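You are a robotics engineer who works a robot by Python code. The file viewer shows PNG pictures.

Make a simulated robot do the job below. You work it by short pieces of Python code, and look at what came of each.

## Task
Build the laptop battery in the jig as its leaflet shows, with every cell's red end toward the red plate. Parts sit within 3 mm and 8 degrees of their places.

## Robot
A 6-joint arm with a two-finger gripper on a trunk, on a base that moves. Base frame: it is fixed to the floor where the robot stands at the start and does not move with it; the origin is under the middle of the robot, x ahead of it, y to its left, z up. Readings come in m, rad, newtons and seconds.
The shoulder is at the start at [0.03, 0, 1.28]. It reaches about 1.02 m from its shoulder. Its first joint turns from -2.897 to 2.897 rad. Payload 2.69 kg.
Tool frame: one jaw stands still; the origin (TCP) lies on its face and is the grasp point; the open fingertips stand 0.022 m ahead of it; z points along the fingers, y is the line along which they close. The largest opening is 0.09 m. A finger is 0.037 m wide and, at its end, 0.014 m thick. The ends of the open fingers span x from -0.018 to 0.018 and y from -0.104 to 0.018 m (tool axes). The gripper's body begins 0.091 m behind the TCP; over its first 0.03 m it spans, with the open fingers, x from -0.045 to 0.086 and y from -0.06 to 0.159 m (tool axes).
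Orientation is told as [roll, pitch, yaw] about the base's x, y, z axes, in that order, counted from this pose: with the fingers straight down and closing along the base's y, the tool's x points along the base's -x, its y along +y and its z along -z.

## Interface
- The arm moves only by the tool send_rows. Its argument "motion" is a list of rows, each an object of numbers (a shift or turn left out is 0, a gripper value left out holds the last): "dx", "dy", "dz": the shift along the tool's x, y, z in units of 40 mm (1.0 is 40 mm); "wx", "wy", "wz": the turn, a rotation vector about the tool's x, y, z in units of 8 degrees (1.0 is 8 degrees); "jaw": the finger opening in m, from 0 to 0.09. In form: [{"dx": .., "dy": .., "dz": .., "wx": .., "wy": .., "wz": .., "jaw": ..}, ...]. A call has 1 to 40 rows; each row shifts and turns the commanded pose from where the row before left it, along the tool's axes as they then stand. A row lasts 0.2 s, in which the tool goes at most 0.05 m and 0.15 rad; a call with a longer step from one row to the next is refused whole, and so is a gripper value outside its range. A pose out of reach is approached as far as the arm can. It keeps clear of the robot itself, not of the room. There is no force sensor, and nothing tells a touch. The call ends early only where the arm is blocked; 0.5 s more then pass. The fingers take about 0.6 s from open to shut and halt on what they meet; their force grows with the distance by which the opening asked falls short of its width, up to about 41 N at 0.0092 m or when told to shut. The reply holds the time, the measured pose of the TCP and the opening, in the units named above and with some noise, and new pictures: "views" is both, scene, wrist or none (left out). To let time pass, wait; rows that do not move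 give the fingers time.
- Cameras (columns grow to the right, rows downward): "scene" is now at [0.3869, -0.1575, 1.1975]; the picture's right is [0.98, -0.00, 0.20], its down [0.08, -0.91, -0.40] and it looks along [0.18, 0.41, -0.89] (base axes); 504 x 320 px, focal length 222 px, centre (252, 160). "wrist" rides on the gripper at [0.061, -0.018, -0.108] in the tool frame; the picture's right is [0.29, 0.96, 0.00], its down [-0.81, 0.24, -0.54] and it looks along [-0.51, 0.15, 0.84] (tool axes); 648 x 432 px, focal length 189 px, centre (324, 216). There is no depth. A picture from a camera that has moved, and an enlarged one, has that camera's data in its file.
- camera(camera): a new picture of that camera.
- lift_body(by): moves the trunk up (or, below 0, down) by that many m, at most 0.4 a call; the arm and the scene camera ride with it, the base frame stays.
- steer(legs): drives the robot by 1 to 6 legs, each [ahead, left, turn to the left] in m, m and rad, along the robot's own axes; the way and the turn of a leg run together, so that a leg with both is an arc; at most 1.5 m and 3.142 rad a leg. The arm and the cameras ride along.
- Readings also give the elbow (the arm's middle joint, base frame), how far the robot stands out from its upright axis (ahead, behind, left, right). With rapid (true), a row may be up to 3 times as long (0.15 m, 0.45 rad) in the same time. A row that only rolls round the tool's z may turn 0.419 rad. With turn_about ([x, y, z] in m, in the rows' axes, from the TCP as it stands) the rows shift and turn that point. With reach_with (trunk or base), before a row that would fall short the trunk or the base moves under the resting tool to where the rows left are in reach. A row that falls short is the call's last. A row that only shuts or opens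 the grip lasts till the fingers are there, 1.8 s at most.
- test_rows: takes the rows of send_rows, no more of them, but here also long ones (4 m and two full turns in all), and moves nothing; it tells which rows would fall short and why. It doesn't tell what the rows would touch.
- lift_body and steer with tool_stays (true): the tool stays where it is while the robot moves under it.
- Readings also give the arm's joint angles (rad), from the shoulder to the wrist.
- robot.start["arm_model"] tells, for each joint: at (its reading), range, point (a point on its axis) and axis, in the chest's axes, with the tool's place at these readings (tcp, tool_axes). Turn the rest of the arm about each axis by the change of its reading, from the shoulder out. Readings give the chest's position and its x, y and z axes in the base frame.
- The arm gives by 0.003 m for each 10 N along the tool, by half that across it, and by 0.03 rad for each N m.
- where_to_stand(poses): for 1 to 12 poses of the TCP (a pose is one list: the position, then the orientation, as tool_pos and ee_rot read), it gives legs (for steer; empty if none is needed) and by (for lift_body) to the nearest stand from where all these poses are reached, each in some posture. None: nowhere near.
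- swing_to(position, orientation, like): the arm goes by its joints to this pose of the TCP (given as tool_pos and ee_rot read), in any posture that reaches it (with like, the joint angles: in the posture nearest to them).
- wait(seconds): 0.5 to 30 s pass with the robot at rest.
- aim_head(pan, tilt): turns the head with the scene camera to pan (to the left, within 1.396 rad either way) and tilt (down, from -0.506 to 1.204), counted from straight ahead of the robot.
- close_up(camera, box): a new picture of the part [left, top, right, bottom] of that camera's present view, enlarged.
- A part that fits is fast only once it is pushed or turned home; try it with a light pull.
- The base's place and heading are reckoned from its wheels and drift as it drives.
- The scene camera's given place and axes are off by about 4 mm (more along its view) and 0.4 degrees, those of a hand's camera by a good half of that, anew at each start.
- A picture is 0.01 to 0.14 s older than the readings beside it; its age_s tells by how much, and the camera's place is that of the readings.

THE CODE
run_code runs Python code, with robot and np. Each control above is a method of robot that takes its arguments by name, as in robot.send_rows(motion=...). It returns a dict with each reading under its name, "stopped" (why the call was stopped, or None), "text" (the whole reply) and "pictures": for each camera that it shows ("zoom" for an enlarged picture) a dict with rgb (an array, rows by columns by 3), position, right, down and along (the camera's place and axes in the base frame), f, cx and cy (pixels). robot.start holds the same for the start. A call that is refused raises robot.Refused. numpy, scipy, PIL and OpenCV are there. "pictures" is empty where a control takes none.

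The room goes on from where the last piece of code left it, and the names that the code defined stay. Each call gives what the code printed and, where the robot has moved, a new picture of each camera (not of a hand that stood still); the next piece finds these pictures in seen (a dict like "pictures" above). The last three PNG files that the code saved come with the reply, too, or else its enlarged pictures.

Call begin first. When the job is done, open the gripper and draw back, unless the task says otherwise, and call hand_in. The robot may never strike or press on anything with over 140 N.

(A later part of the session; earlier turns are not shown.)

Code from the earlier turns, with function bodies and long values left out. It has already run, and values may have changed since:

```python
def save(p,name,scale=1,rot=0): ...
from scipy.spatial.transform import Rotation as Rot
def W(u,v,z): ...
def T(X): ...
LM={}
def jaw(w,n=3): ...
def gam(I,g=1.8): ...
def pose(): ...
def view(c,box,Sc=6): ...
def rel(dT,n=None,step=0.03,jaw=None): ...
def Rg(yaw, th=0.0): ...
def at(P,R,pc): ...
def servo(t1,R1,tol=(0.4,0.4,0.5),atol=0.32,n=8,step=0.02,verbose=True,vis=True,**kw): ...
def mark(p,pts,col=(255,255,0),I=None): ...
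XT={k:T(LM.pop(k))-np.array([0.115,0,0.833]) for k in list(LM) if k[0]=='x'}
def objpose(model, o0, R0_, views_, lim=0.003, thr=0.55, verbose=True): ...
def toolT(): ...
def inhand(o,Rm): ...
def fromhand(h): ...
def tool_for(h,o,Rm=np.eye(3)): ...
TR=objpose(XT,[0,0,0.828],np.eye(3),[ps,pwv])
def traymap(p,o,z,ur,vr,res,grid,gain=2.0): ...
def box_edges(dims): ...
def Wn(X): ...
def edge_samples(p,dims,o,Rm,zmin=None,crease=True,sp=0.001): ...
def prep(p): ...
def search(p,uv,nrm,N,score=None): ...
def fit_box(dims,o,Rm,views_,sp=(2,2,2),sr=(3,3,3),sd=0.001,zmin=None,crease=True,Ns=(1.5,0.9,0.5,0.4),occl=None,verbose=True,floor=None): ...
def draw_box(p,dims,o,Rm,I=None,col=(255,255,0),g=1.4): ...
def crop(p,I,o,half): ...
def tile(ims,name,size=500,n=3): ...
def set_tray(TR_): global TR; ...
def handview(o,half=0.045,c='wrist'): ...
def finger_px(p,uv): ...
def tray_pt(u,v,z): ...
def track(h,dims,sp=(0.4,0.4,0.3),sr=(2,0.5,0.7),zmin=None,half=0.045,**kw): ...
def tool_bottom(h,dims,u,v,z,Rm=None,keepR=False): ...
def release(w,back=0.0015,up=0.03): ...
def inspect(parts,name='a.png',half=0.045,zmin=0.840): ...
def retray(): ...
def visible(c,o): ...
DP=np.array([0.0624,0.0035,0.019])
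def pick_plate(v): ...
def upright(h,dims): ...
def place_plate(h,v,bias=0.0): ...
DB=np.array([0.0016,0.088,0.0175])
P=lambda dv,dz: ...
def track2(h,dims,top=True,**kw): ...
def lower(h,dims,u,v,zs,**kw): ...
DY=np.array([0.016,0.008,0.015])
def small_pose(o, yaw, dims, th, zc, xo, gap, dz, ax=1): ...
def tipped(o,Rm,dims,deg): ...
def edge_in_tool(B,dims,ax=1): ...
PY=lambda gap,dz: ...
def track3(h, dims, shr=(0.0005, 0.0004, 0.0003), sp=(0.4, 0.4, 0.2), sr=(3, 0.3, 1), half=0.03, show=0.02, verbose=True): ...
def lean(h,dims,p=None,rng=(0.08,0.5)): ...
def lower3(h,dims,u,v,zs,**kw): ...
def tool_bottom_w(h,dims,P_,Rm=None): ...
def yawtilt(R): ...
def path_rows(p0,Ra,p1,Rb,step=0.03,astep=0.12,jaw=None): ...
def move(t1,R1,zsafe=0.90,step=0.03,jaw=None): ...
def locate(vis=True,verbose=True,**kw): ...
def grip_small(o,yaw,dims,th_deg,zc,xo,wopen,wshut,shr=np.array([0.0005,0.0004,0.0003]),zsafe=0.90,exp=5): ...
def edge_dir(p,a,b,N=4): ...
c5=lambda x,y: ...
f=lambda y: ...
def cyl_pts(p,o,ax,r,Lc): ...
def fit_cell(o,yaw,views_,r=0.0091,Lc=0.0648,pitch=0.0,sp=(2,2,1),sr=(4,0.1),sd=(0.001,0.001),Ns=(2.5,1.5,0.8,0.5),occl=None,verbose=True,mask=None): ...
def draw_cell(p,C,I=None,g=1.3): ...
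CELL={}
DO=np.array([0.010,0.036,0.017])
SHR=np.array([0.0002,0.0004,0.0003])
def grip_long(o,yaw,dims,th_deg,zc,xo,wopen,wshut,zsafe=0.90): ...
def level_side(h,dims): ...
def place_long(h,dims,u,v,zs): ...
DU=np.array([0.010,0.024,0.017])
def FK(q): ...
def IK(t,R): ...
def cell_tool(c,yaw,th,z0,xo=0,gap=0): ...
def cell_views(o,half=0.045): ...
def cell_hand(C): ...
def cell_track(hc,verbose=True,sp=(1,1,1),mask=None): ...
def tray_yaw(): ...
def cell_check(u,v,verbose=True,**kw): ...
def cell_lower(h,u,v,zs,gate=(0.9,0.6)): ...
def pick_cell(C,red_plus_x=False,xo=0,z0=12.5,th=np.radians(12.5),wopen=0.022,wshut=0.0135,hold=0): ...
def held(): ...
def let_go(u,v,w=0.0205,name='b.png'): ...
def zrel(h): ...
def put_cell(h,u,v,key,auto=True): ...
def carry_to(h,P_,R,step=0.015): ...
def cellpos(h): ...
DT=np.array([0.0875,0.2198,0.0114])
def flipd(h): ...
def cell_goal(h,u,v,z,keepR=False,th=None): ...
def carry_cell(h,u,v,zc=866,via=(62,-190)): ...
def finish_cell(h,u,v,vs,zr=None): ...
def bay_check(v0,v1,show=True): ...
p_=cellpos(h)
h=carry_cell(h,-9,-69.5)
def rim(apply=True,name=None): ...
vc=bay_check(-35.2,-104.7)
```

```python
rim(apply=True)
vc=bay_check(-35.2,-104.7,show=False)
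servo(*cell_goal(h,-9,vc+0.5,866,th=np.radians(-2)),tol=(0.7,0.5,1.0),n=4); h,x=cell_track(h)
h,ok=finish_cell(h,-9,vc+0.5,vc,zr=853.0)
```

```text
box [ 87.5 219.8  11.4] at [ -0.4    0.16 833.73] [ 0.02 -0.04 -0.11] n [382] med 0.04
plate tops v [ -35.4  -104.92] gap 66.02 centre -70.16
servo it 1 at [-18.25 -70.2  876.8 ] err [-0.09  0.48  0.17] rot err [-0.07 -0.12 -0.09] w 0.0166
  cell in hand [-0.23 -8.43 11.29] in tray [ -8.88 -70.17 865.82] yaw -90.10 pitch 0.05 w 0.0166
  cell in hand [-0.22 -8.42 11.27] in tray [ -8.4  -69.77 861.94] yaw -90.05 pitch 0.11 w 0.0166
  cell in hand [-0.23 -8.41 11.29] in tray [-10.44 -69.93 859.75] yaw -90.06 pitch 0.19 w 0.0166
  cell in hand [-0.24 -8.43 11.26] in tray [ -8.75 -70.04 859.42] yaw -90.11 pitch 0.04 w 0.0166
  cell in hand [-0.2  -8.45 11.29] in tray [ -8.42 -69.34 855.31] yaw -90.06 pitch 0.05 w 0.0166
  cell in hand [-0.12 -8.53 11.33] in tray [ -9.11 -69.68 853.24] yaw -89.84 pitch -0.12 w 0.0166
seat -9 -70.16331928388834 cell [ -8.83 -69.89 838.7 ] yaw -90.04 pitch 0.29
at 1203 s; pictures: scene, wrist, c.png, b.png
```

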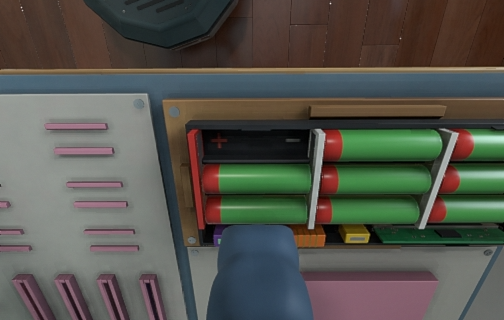

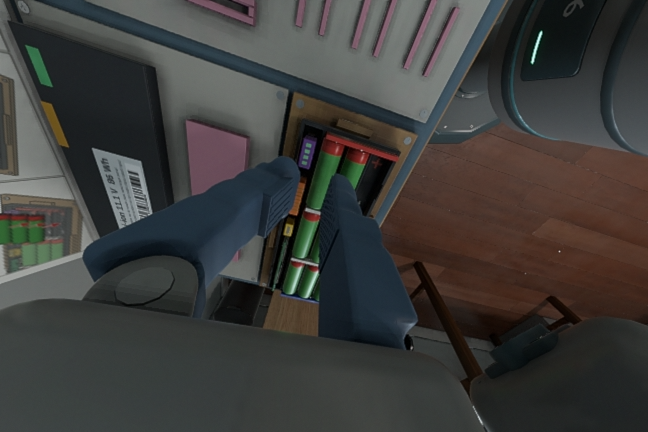

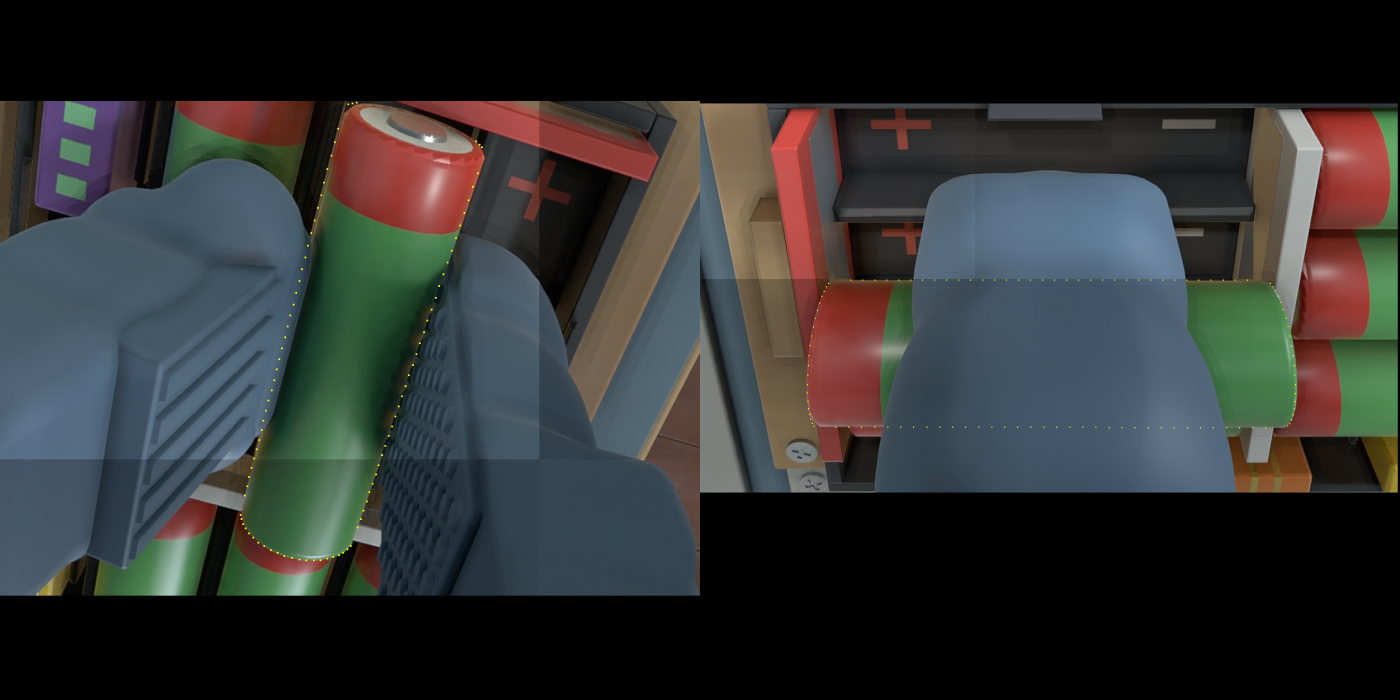

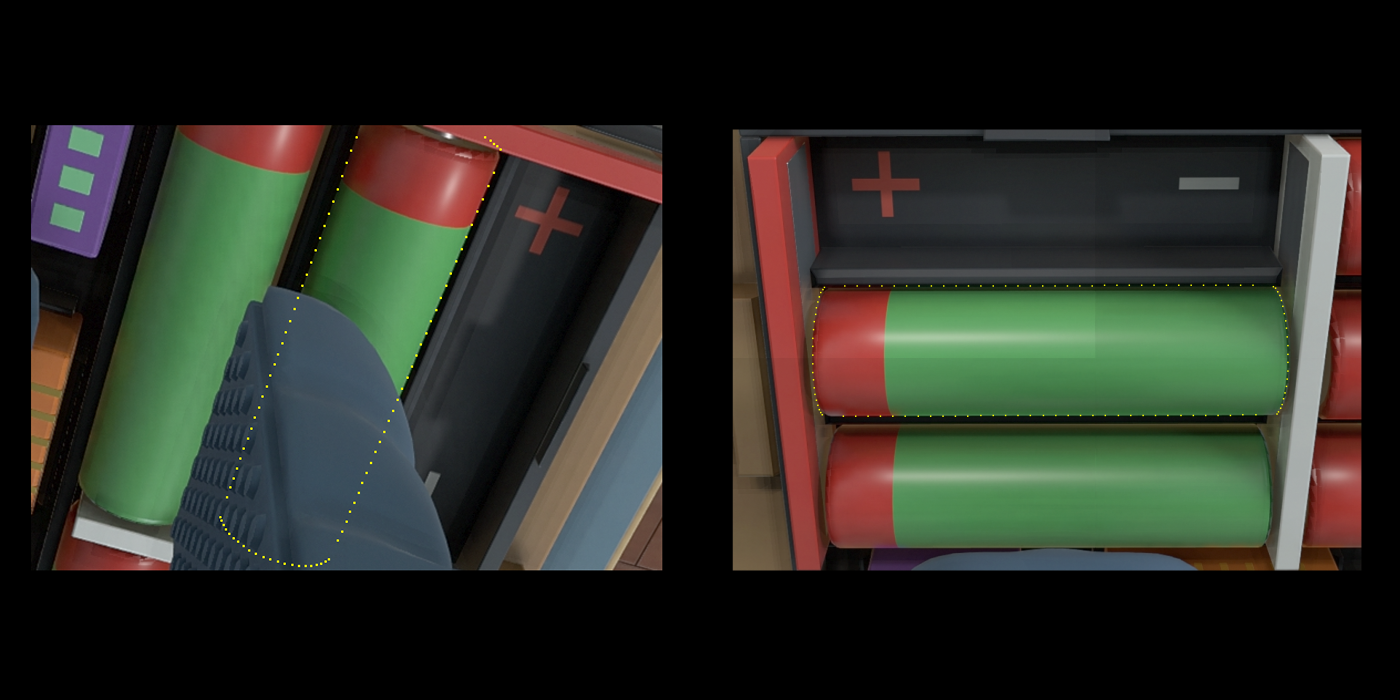

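```python
move(W(0.07,-0.22,0.90),Rg(np.radians(-30),np.radians(12)),zsafe=0.90)
h=pick_cell(CELL['G'],z0=11.9,th=np.radians(12.5),wshut=0.010); CELL.pop('G')
h=carry_cell(h,-31.0,-69.6); LM.pop('x0',None)
rim(apply=True)
vc=bay_check(-35.2,-104.7); save(np.zeros((4,4,3),np.uint8),'z.png')
```

```text
cell [ 127.82 -345.66  831.74] yaw -90.68 pitch -0.02 r 9.25 L 63.60 [59, 60] med 0.06
servo it 5 at [ 135.26 -346.33  845.01] err [0.02 0.59 0.46] rot err [-0.21  0.05  0.2 ] w 0.0216
  cell in hand [ 0.76 -8.41 11.21] in tray [ 130.35 -344.74  831.84] yaw -90.88 pitch -0.28 w 0.0166
  cell in hand [ 0.76 -8.42 11.23] in tray [ 131.42 -345.32  836.58] yaw -90.81 pitch -0.33 w 0.0166
  cell in hand [ 0.8  -8.45 11.25] in tray [-32.68 -73.14 867.13] yaw -90.39 pitch 0.23 w 0.0163
servo it 1 at [-27.46 -70.22 879.67] err [ 0.01  0.13 -0.2 ] rot err [ 0.16 -0.3   0.06] w 0.0163
  cell in hand [ 0.78 -8.4  11.25] in tray [-30.94 -69.7  866.21] yaw -89.74 pitch -0.22 w 0.0163
box [ 87.5 219.8  11.4] at [  0.08   0.61 833.72] [ 0.01  0.01 -0.02] n [350] med 0.08
plate tops v [ -35.77 -105.35] gap 66.08 centre -70.56
at 1237 s; pictures: scene, wrist, a.png
```

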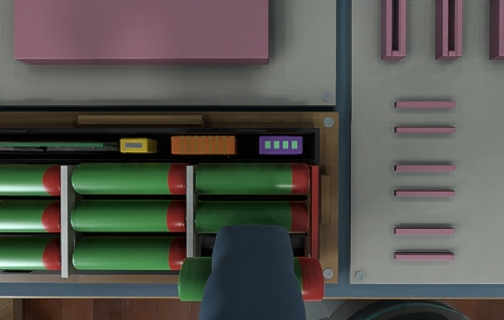

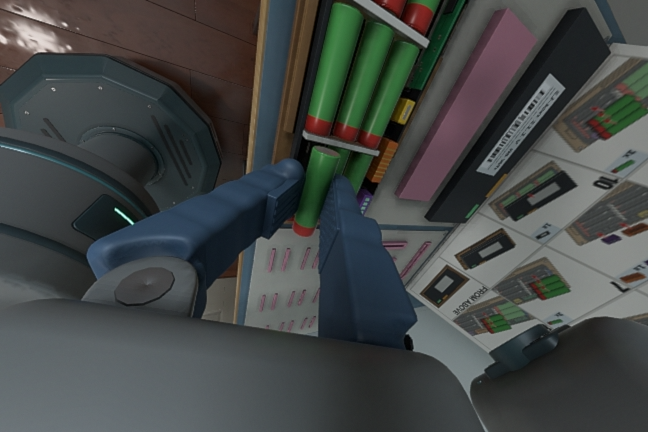

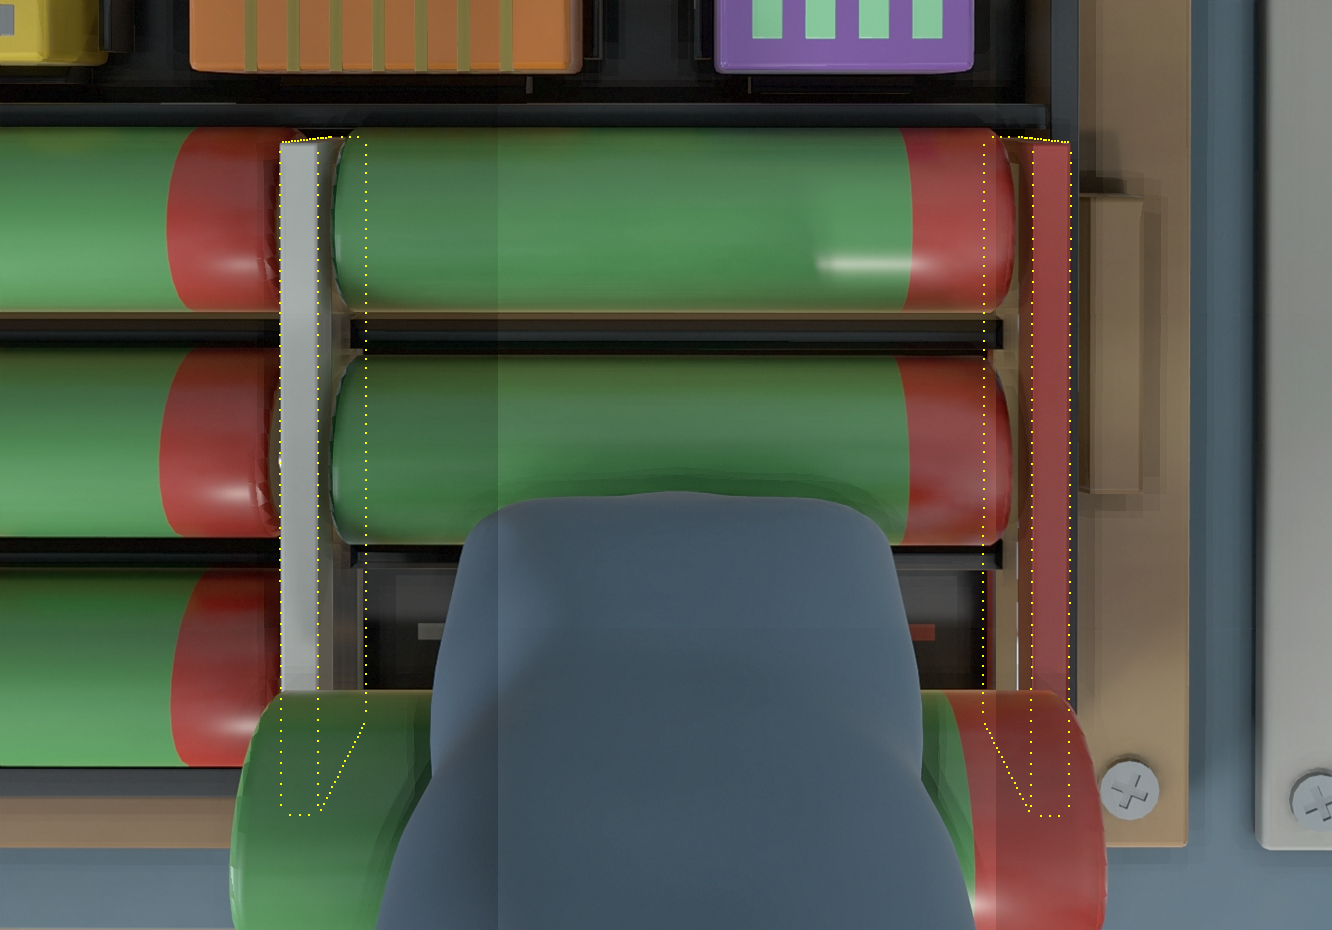

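```python
servo(*cell_goal(h,-31.2,vc+0.5,866),tol=(0.7,0.5,1.0),n=4); h,x=cell_track(h)
h,ok=finish_cell(h,-31.2,vc+0.5,vc)
```

```text
servo it 0 at [-27.48 -70.19 879.63] err [ 0.38  0.04 -0.19] rot err [ 0.16 -0.27  0.09] w 0.0163
  cell in hand [ 0.77 -8.4  11.26] in tray [-31.53 -70.07 866.16] yaw -89.80 pitch -0.26 w 0.0163
  cell in hand [ 0.84 -8.43 11.01] in tray [-30.98 -70.03 862.01] yaw -89.70 pitch -0.56 w 0.0164
  cell in hand [ 0.86 -8.41 11.14] in tray [-30.25 -70.08 859.55] yaw -89.82 pitch -0.28 w 0.0164
  cell in hand [ 0.85 -8.41 11.2 ] in tray [-30.57 -70.17 859.1 ] yaw -89.85 pitch -0.23 w 0.0164
  cell in hand [ 0.83 -8.41 11.19] in tray [-31.87 -70.26 855.72] yaw -89.87 pitch -0.16 w 0.0164
  cell in hand [ 0.79 -8.39 11.17] in tray [-30.85 -69.37 852.23] yaw -89.86 pitch -0.05 w 0.0164
not released
at 1243 s; pictures: scene, wrist, c.png
```

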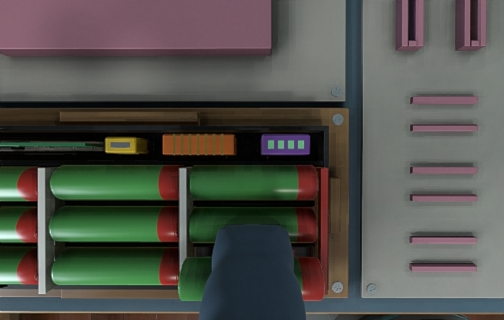

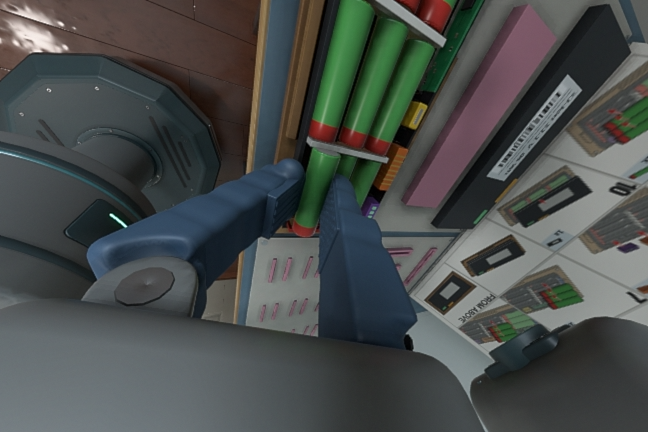

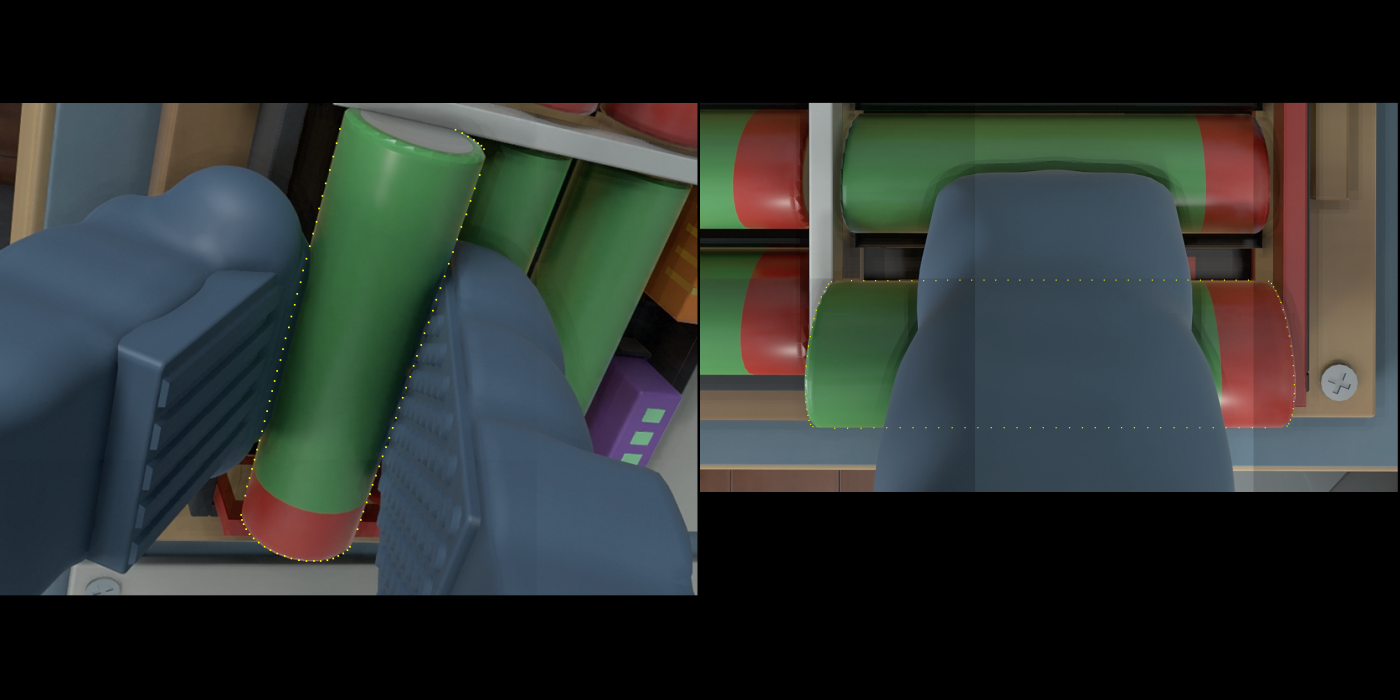

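```python
jaw(0.021,3); rel([0,0,0.03],step=0.01); rel([-0.03,0,0.0]); locate(verbose=False); tile(cell_check(-31.2,vc),'b.png',700)
move(W(-0.06,0.0,0.905),Rg(-np.pi/2,np.radians(18)),zsafe=0.90); locate()
rim(apply=True,name='a.png')
for v in (70,0,-70):
    for u in (13.2,-9,-31.2): cell_check(u,v)
save(np.zeros((4,4,3),np.uint8),'z.png')
```

```text
seat -31.2 -70.56113730595621 cell [-31.85 -69.57 838.84] yaw -90.03 pitch -0.19
loc [-59.71  -1.02 906.7 ] [ 18.18  -0.11 -90.02] n 11 rms 0.7 corr [-0.3 -0.  -0.6] w 0.0205 dropped ['wk4', 'wj4']
box [ 87.5 219.8  11.4] at [ -0.07   0.32 833.71] [-0.01 -0.01 -0.01] n [612] med 0.17
seat 13.2 70 cell [ 13.49  70.24 837.89] yaw -89.13 pitch -0.96
seat -9 70 cell [ -9.32  70.1  839.06] yaw -90.09 pitch 0.17
seat -31.2 70 cell [-31.04  70.39 838.44] yaw -90.34 pitch 0.10
seat 13.2 0 cell [ 13.64  -0.45 838.57] yaw -90.04 pitch 0.19
seat -9 0 cell [ -9.3    0.34 839.35] yaw -89.95 pitch -0.04
seat -31.2 0 cell [-31.38  -0.69 838.6 ] yaw -89.97 pitch 0.20
seat 13.2 -70 cell [ 13.62 -70.08 838.73] yaw -89.80 pitch -1.00
seat -9 -70 cell [ -9.29 -69.26 839.15] yaw -89.98 pitch -0.03
seat -31.2 -70 cell [-31.71 -69.03 838.9 ] yaw -90.07 pitch -0.20
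at 1248 s; pictures: scene, wrist, b.png
```

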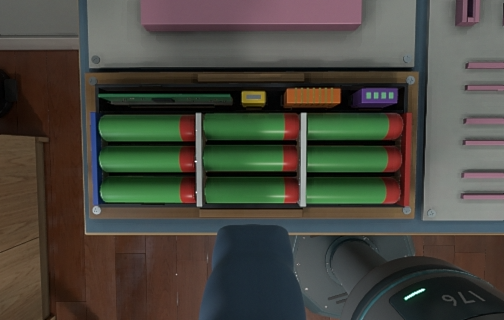

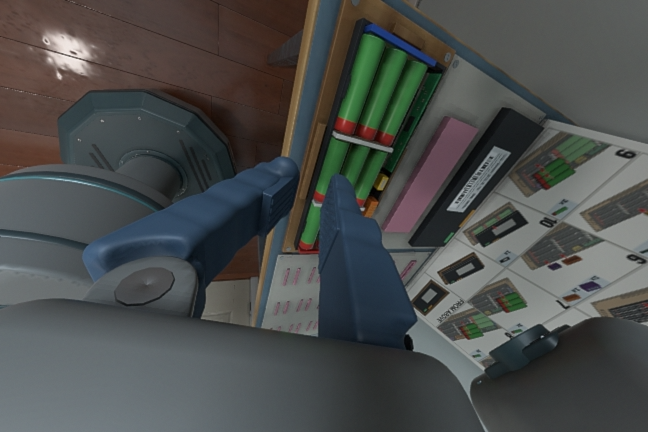

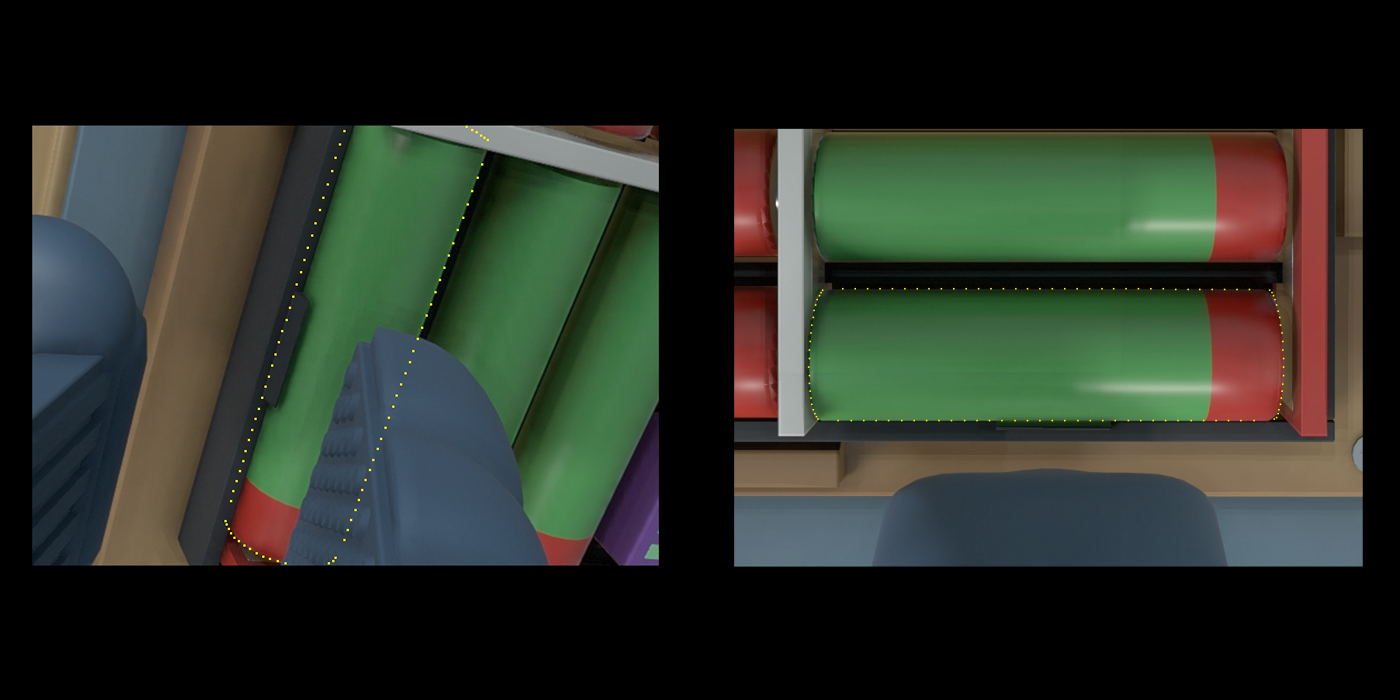

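```python
p=view('scene',[70,60,430,230],5); save(gam(p['rgb'],1.3),'full.png')
vs=[p,handview(tray_pt(10,60,840),0.07,'wrist'),handview(tray_pt(20,-20,840),0.07,'wrist')]
for nm,d,u,v in [('blue',DP,-9,105.2),('w1',DP,-9,35),('w2',DP,-9,-35),('red',DP,-9,-105),('pcb',DB,33.45,58),('yel',DY,33.45,-2),('or',DO,33.45,-42),('pu',DU,33.45,-86)]:
    d=np.array(d); 
    if nm=='yel': d=np.array([0.008,0.016,0.015])
    B=fit_box(d-(0 if nm in('blue','w1','w2','red','pcb') else np.array(SHR)),tray_pt(u,v,829.9+d[2]*500),TR[1],vs,sp=(1,1,1),sr=(2,2,2),zmin=0.8415,occl=finger_px,Ns=(1.2,0.8,0.5),verbose=False,crease=False)
    x=TR[1].T@(B[1]-TR[0])*1000; x[2]=B[1][2]*1000
    print(nm,np.round(x,1),'bottom %.1f'%(x[2]-d[2]*500),np.round(np.degrees(Rot.from_matrix(TR[1].T@B[2]).as_euler('xyz')),1))
```

```text
blue [ -8.7 105.  839.1] bottom 829.6 [-0.2  0.3  0.2]
w1 [ -9.6  34.6 839.2] bottom 829.7 [-0.2  0.1 -0.1]
w2 [ -9.7 -35.3 839.2] bottom 829.7 [-0.1 -0.1  0.1]
red [  -9.6 -104.7  839.5] bottom 830.0 [ 0.4 -0.5  0.4]
pcb [ 33.3  57.8 838.7] bottom 830.0 [-0.   1.5 -0.2]
yel [ 33.2  -2.1 836.8] bottom 829.3 [-0.1  0.7 -0.4]
or [ 33.6 -42.5 837.9] bottom 829.4 [-0.3 -0.2  0. ]
pu [ 33.5 -86.4 838.2] bottom 829.7 [1.2 0.  0.1]
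at 1248 s; pictures: full.png
```

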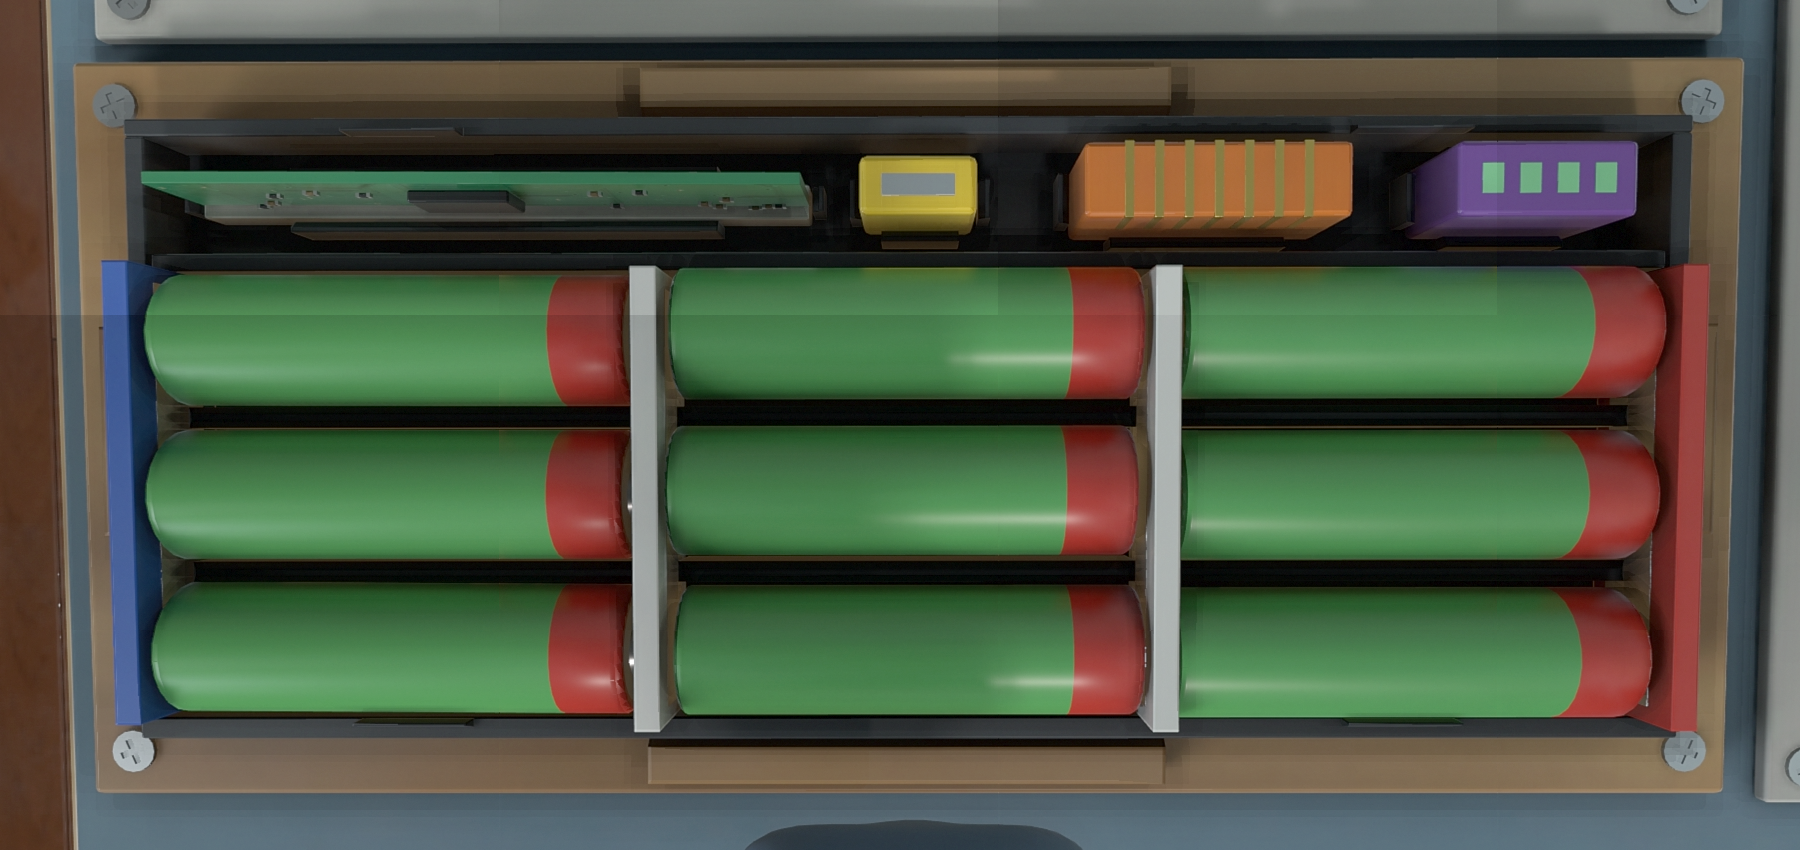

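```python
THL=np.radians(11.6)
move(W(0.06,-0.02,0.93),Rg(0,THL),zsafe=0.93)
move(W(0.15,0.0,0.93),Rg(np.pi/2,THL),zsafe=0.93,jaw=0.09); locate()
DL=np.array([0.0874,0.2198,0.0115])
vs=[view('scene',[40,120,470,320],4),view('wrist',[100,0,420,300],4)]
LID=fit_box(DL,np.array([0.210,-0.0005,0.82925]),np.eye(3),vs,sp=(2,2,1),sr=(0.5,0.5,2),sd=0.3,occl=finger_px,crease=False)
save(draw_box(vs[0],*LID),'a.png'); save(draw_box(vs[1],*LID),'b.png')
```

```text
loc [150.31   1.4  931.27] [11.52 -0.06 89.61] n 11 rms 0.4 corr [-0.2  0.2  0.3] w 0.0901 dropped ['wj3', 'sk3']
box [ 88.08 219.6   11.45] at [210.24  -0.   828.57] [-0.04  0.06 -0.02] n [523, 503] med 0.02
at 1256 s; pictures: scene, wrist, a.png, b.png
```

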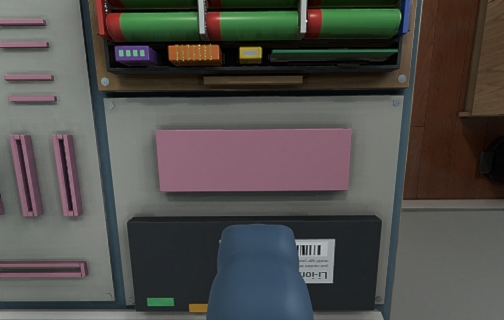

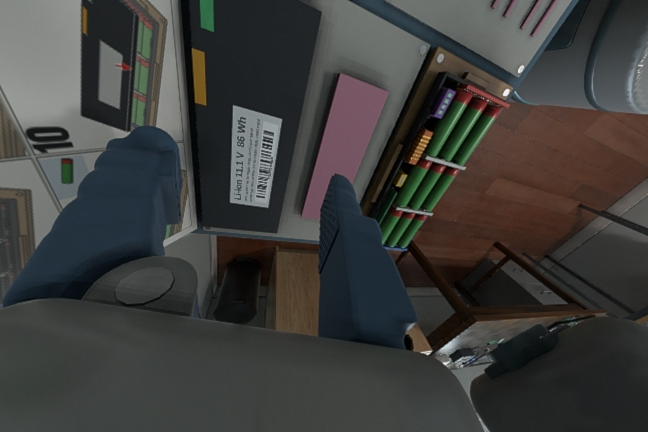

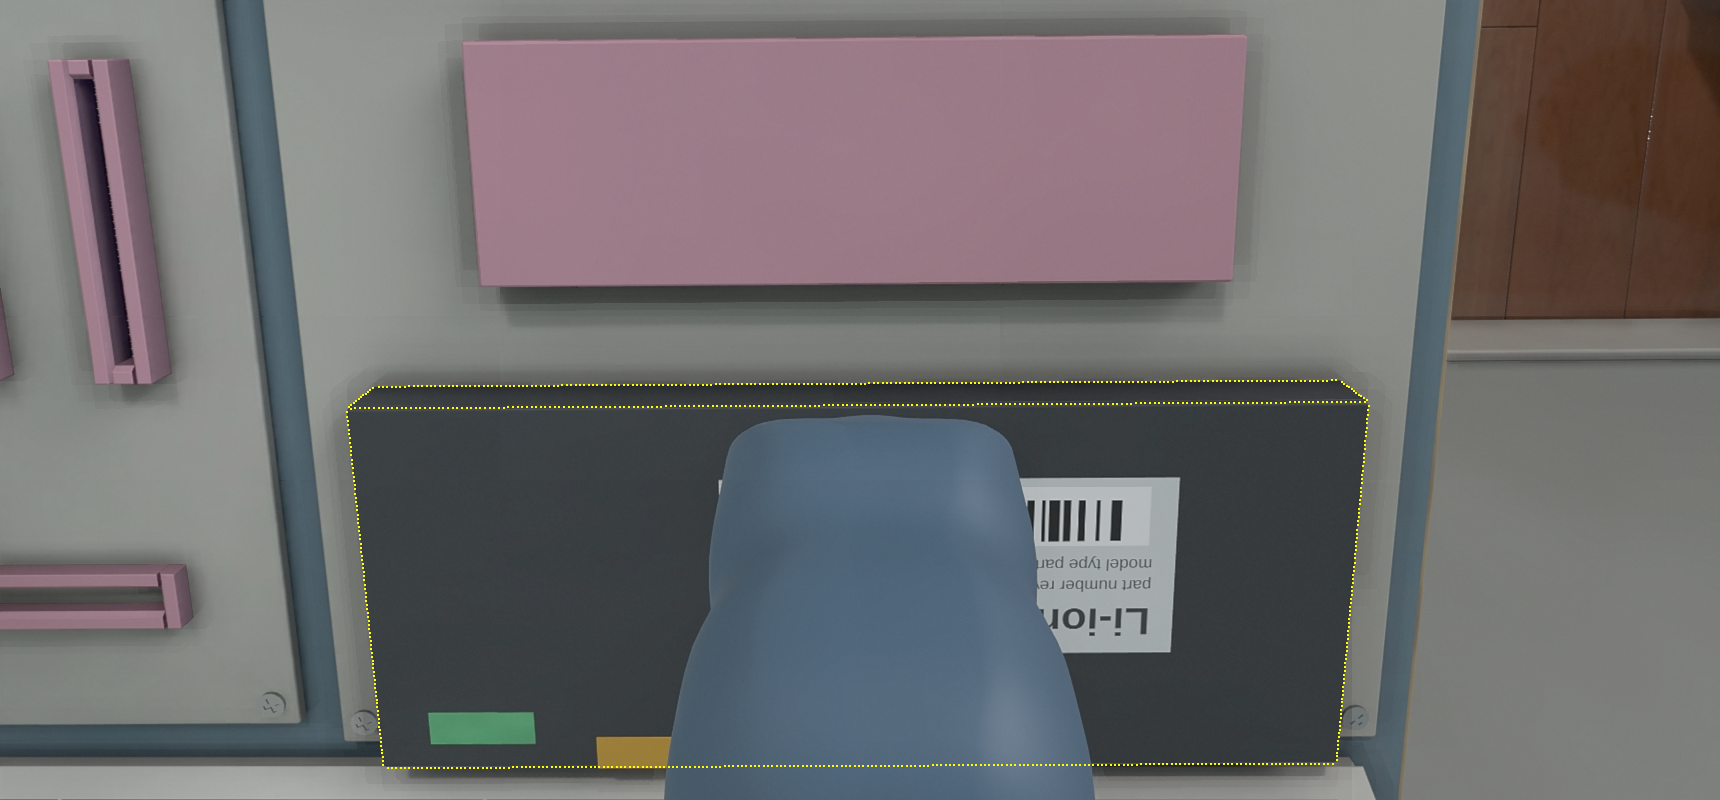

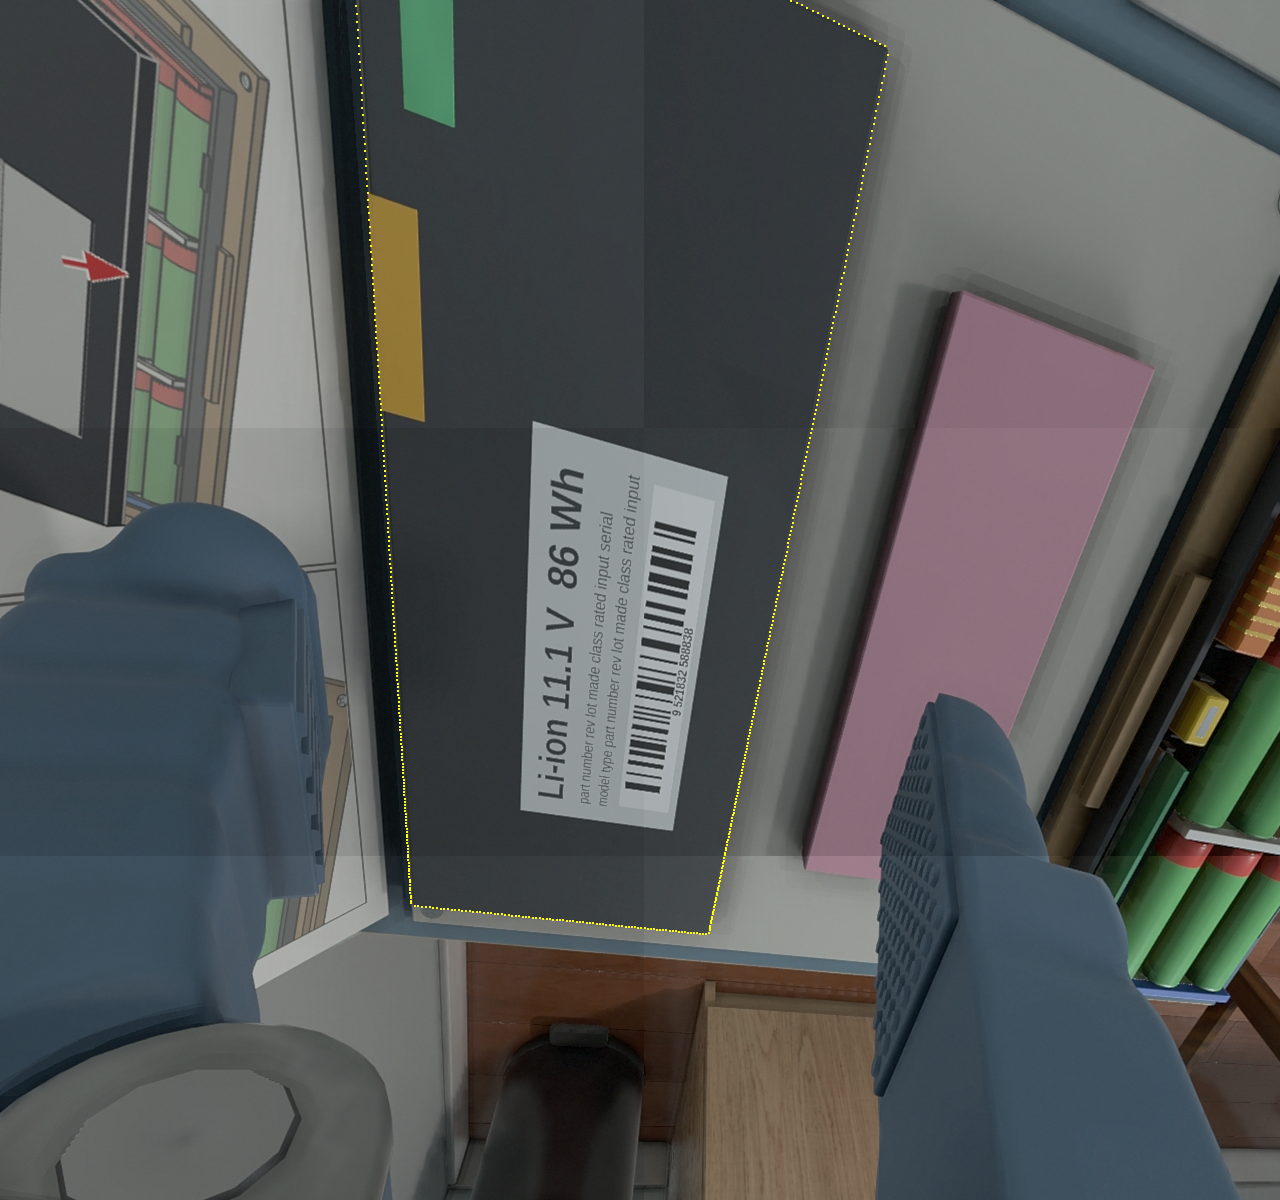

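```python
RIS=fit_box(np.array([0.048,0.170,0.0103]),np.array([0.115,0,0.82785]),np.eye(3),vs,sp=(2,2,1),sr=(0.1,0.1,1),sd=1.5,occl=finger_px,crease=False,Ns=(2.5,1.5,0.8,0.5))
RL=Rg(np.pi/2,THL); MT=np.array([0,-97.7,-3.4])
def mtip():
    t,R=toolT(); c=t*1000+R@MT; f=t*1000+R@np.array([0,0,22.2])
    print('moving tip centre',np.round(c,1),'to leaflet %.1f'%((260.7+0.586*(c[2]-820)-c[0])*0.863-7),'fixed tip',np.round(f,1))
move(at([258,0,860],RL,MT),RL,zsafe=0.87); servo(at([260,0,848],RL,MT),RL,tol=(0.6,1,0.8)); mtip()
p=handview(np.array([0.255,0,0.84]),0.05,'wrist'); save(gam(p['rgb'],1.4),'a.png',2); save(np.zeros((4,4,3),np.uint8),'z.png')
```

```text
box [ 51.73 163.81  -0.4 ] at [113.89  -2.15 832.71] [ 0.03 -0.11  0.03] n [370, 327] med 0.03
servo it 2 at [163.97  -0.63 864.59] err [-0.36  0.63 -0.28] rot err [-0.01 -0.01  0.06] w 0.0901
moving tip centre [260.4  -0.5 848.3] to leaflet 7.6 fixed tip [159.5  -0.6 842.8]
at 1260 s; pictures: scene, wrist, a.png
```

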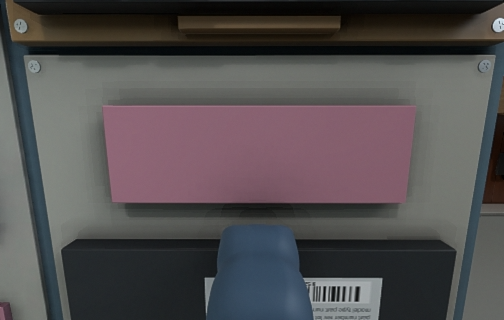

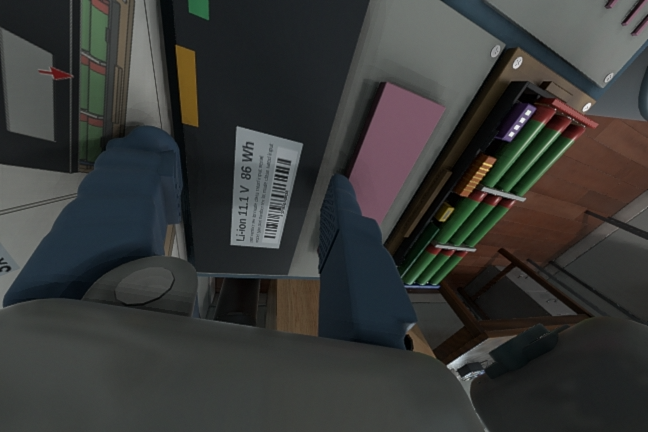

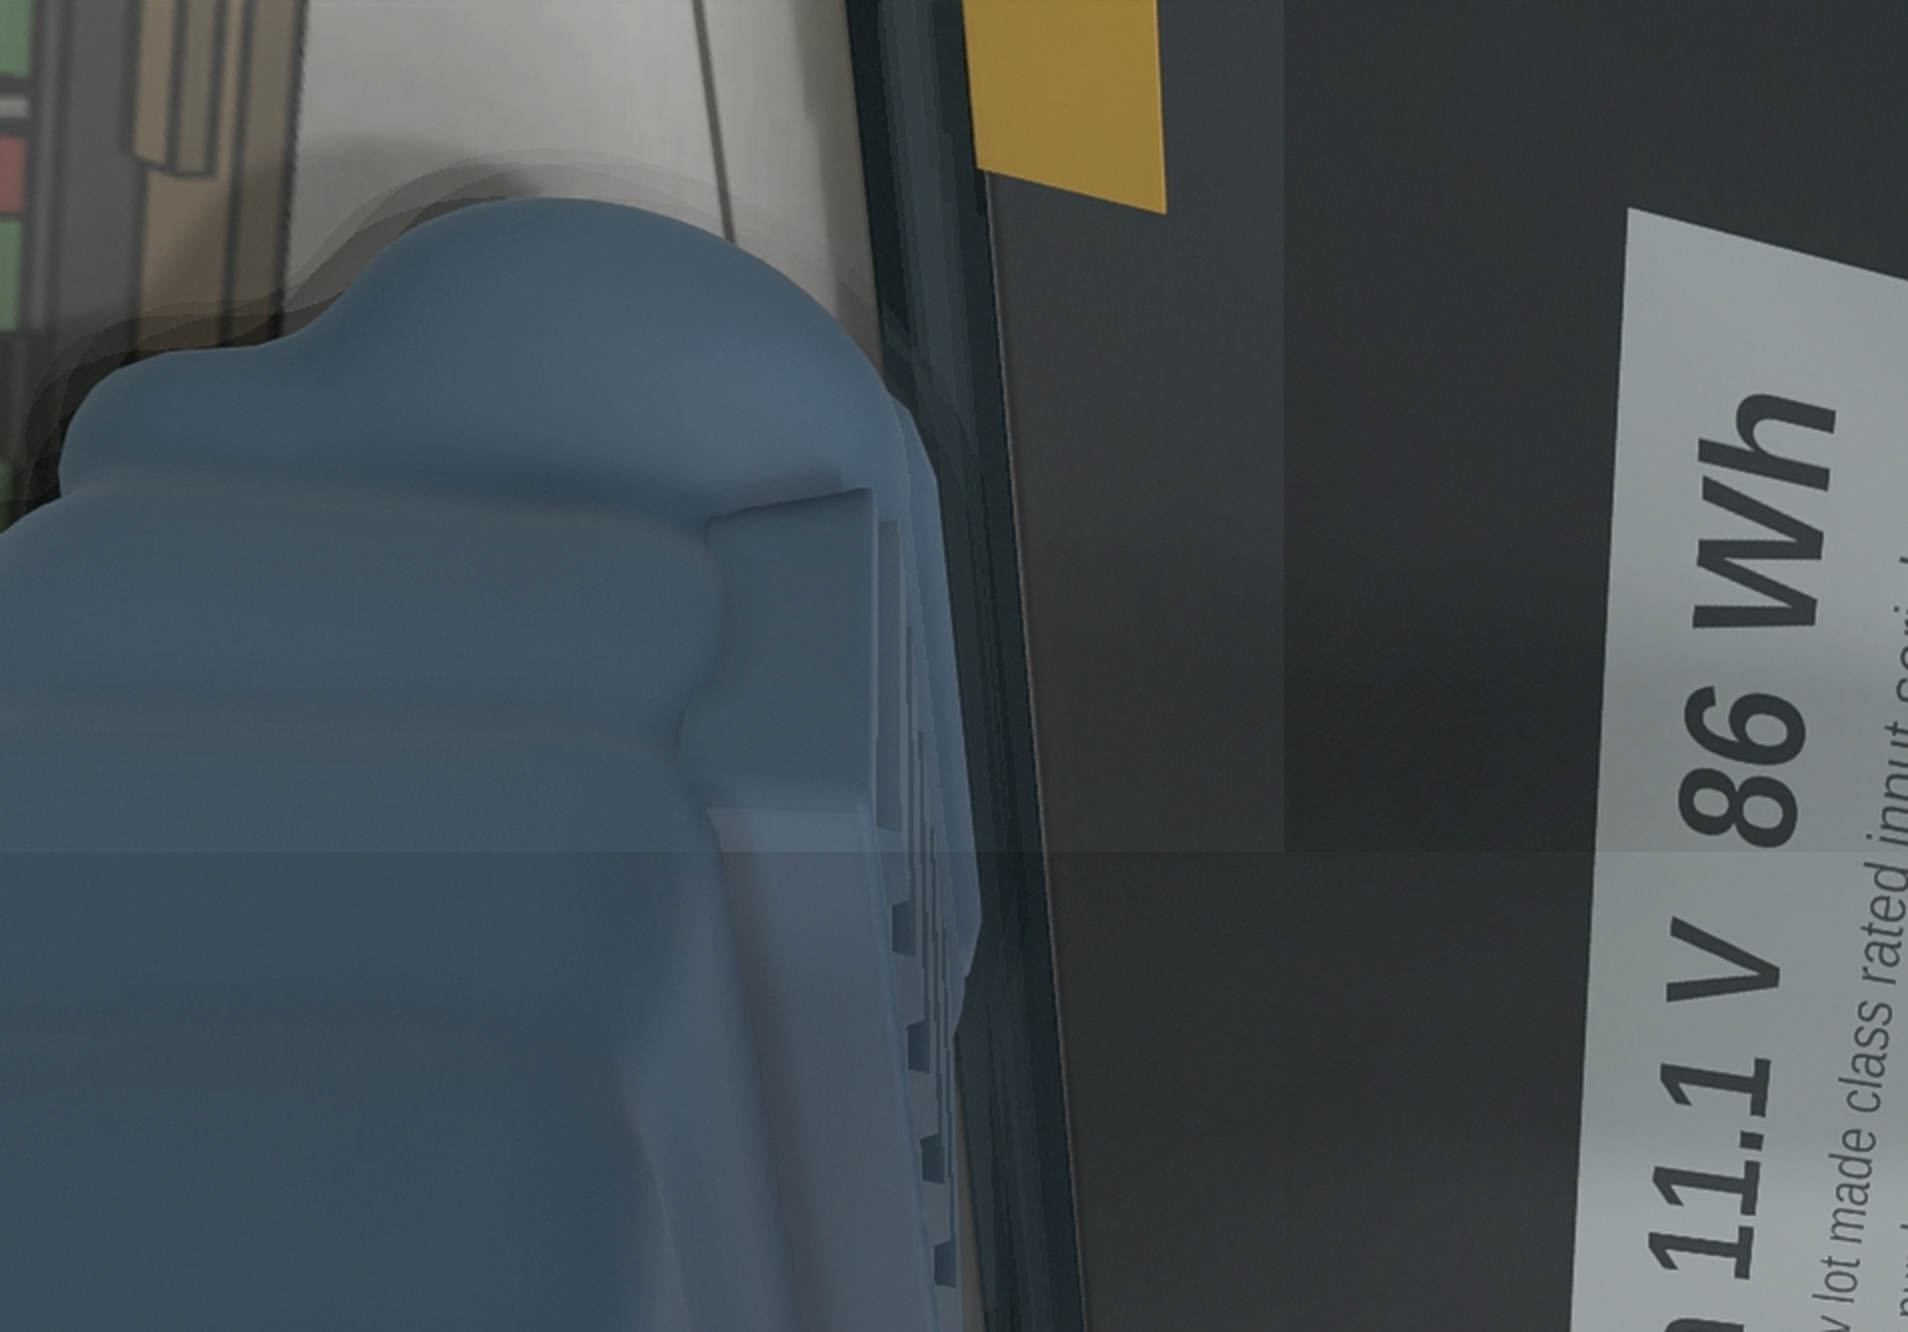

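```python
t,R=pose()
def rayT(p,uv):
    d=p['along']+p['right']*(uv[0]-p['cx'])/p['f']+p['down']*(uv[1]-p['cy'])/p['f']; return R.T@(p['position']-t)*1000,R.T@d
for nm,uv in [('tip top',(560,198)),('tip left',(380,250)),('notch',(290,335)),('lobe top',(150,358)),('lobe left',(60,470)),('next',(0,535)),('tip right',(885,390))]:
    o_,d=rayT(p,np.array(uv)/2); out=[]
    for xx in (12,16,19):
        q=o_+d*(xx-o_[0])/d[0]; w_=T(t+R@q/1000)*1000; out.append('x%d (%.1f,%.1f) cl %.1f'%(xx,q[1],q[2],(260.7+0.586*(w_[2]-820)-w_[0])*0.863))
    print(nm,out)
p2=view('wrist',[0,100,200,330],5); save(gam(p2['rgb'],1.4),'a.png')
p3=view('scene',[40,80,470,320],4); save(gam(p3['rgb'],1.2),'b.png')
```

```text
tip top ['x12 (-123.5,23.3) cl -18.4', 'x16 (-114.8,12.2) cl -6.6', 'x19 (-108.2,3.8) cl 2.3']
tip left ['x12 (-121.3,9.2) cl -11.8', 'x16 (-112.8,-0.8) cl -0.5', 'x19 (-106.4,-8.3) cl 8.0']
notch ['x12 (-115.2,-3.4) cl -2.0', 'x16 (-107.2,-12.4) cl 8.5', 'x19 (-101.2,-19.1) cl 16.3']
lobe top ['x12 (-115.6,-9.5) cl -0.4', 'x16 (-107.6,-17.9) cl 9.9', 'x19 (-101.5,-24.3) cl 17.7']
lobe left ['x12 (-108.9,-21.2) cl 9.7', 'x16 (-101.4,-28.7) cl 19.2', 'x19 (-95.8,-34.3) cl 26.3']
next ['x12 (-105.7,-27.2) cl 14.7', 'x16 (-98.4,-34.2) cl 23.8', 'x19 (-93.0,-39.4) cl 30.6']
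tip right ['x12 (-98.6,9.5) cl 9.6', 'x16 (-92.0,-0.5) cl 19.1', 'x19 (-87.0,-8.0) cl 26.2']
at 1260 s; pictures: a.png, b.png
```

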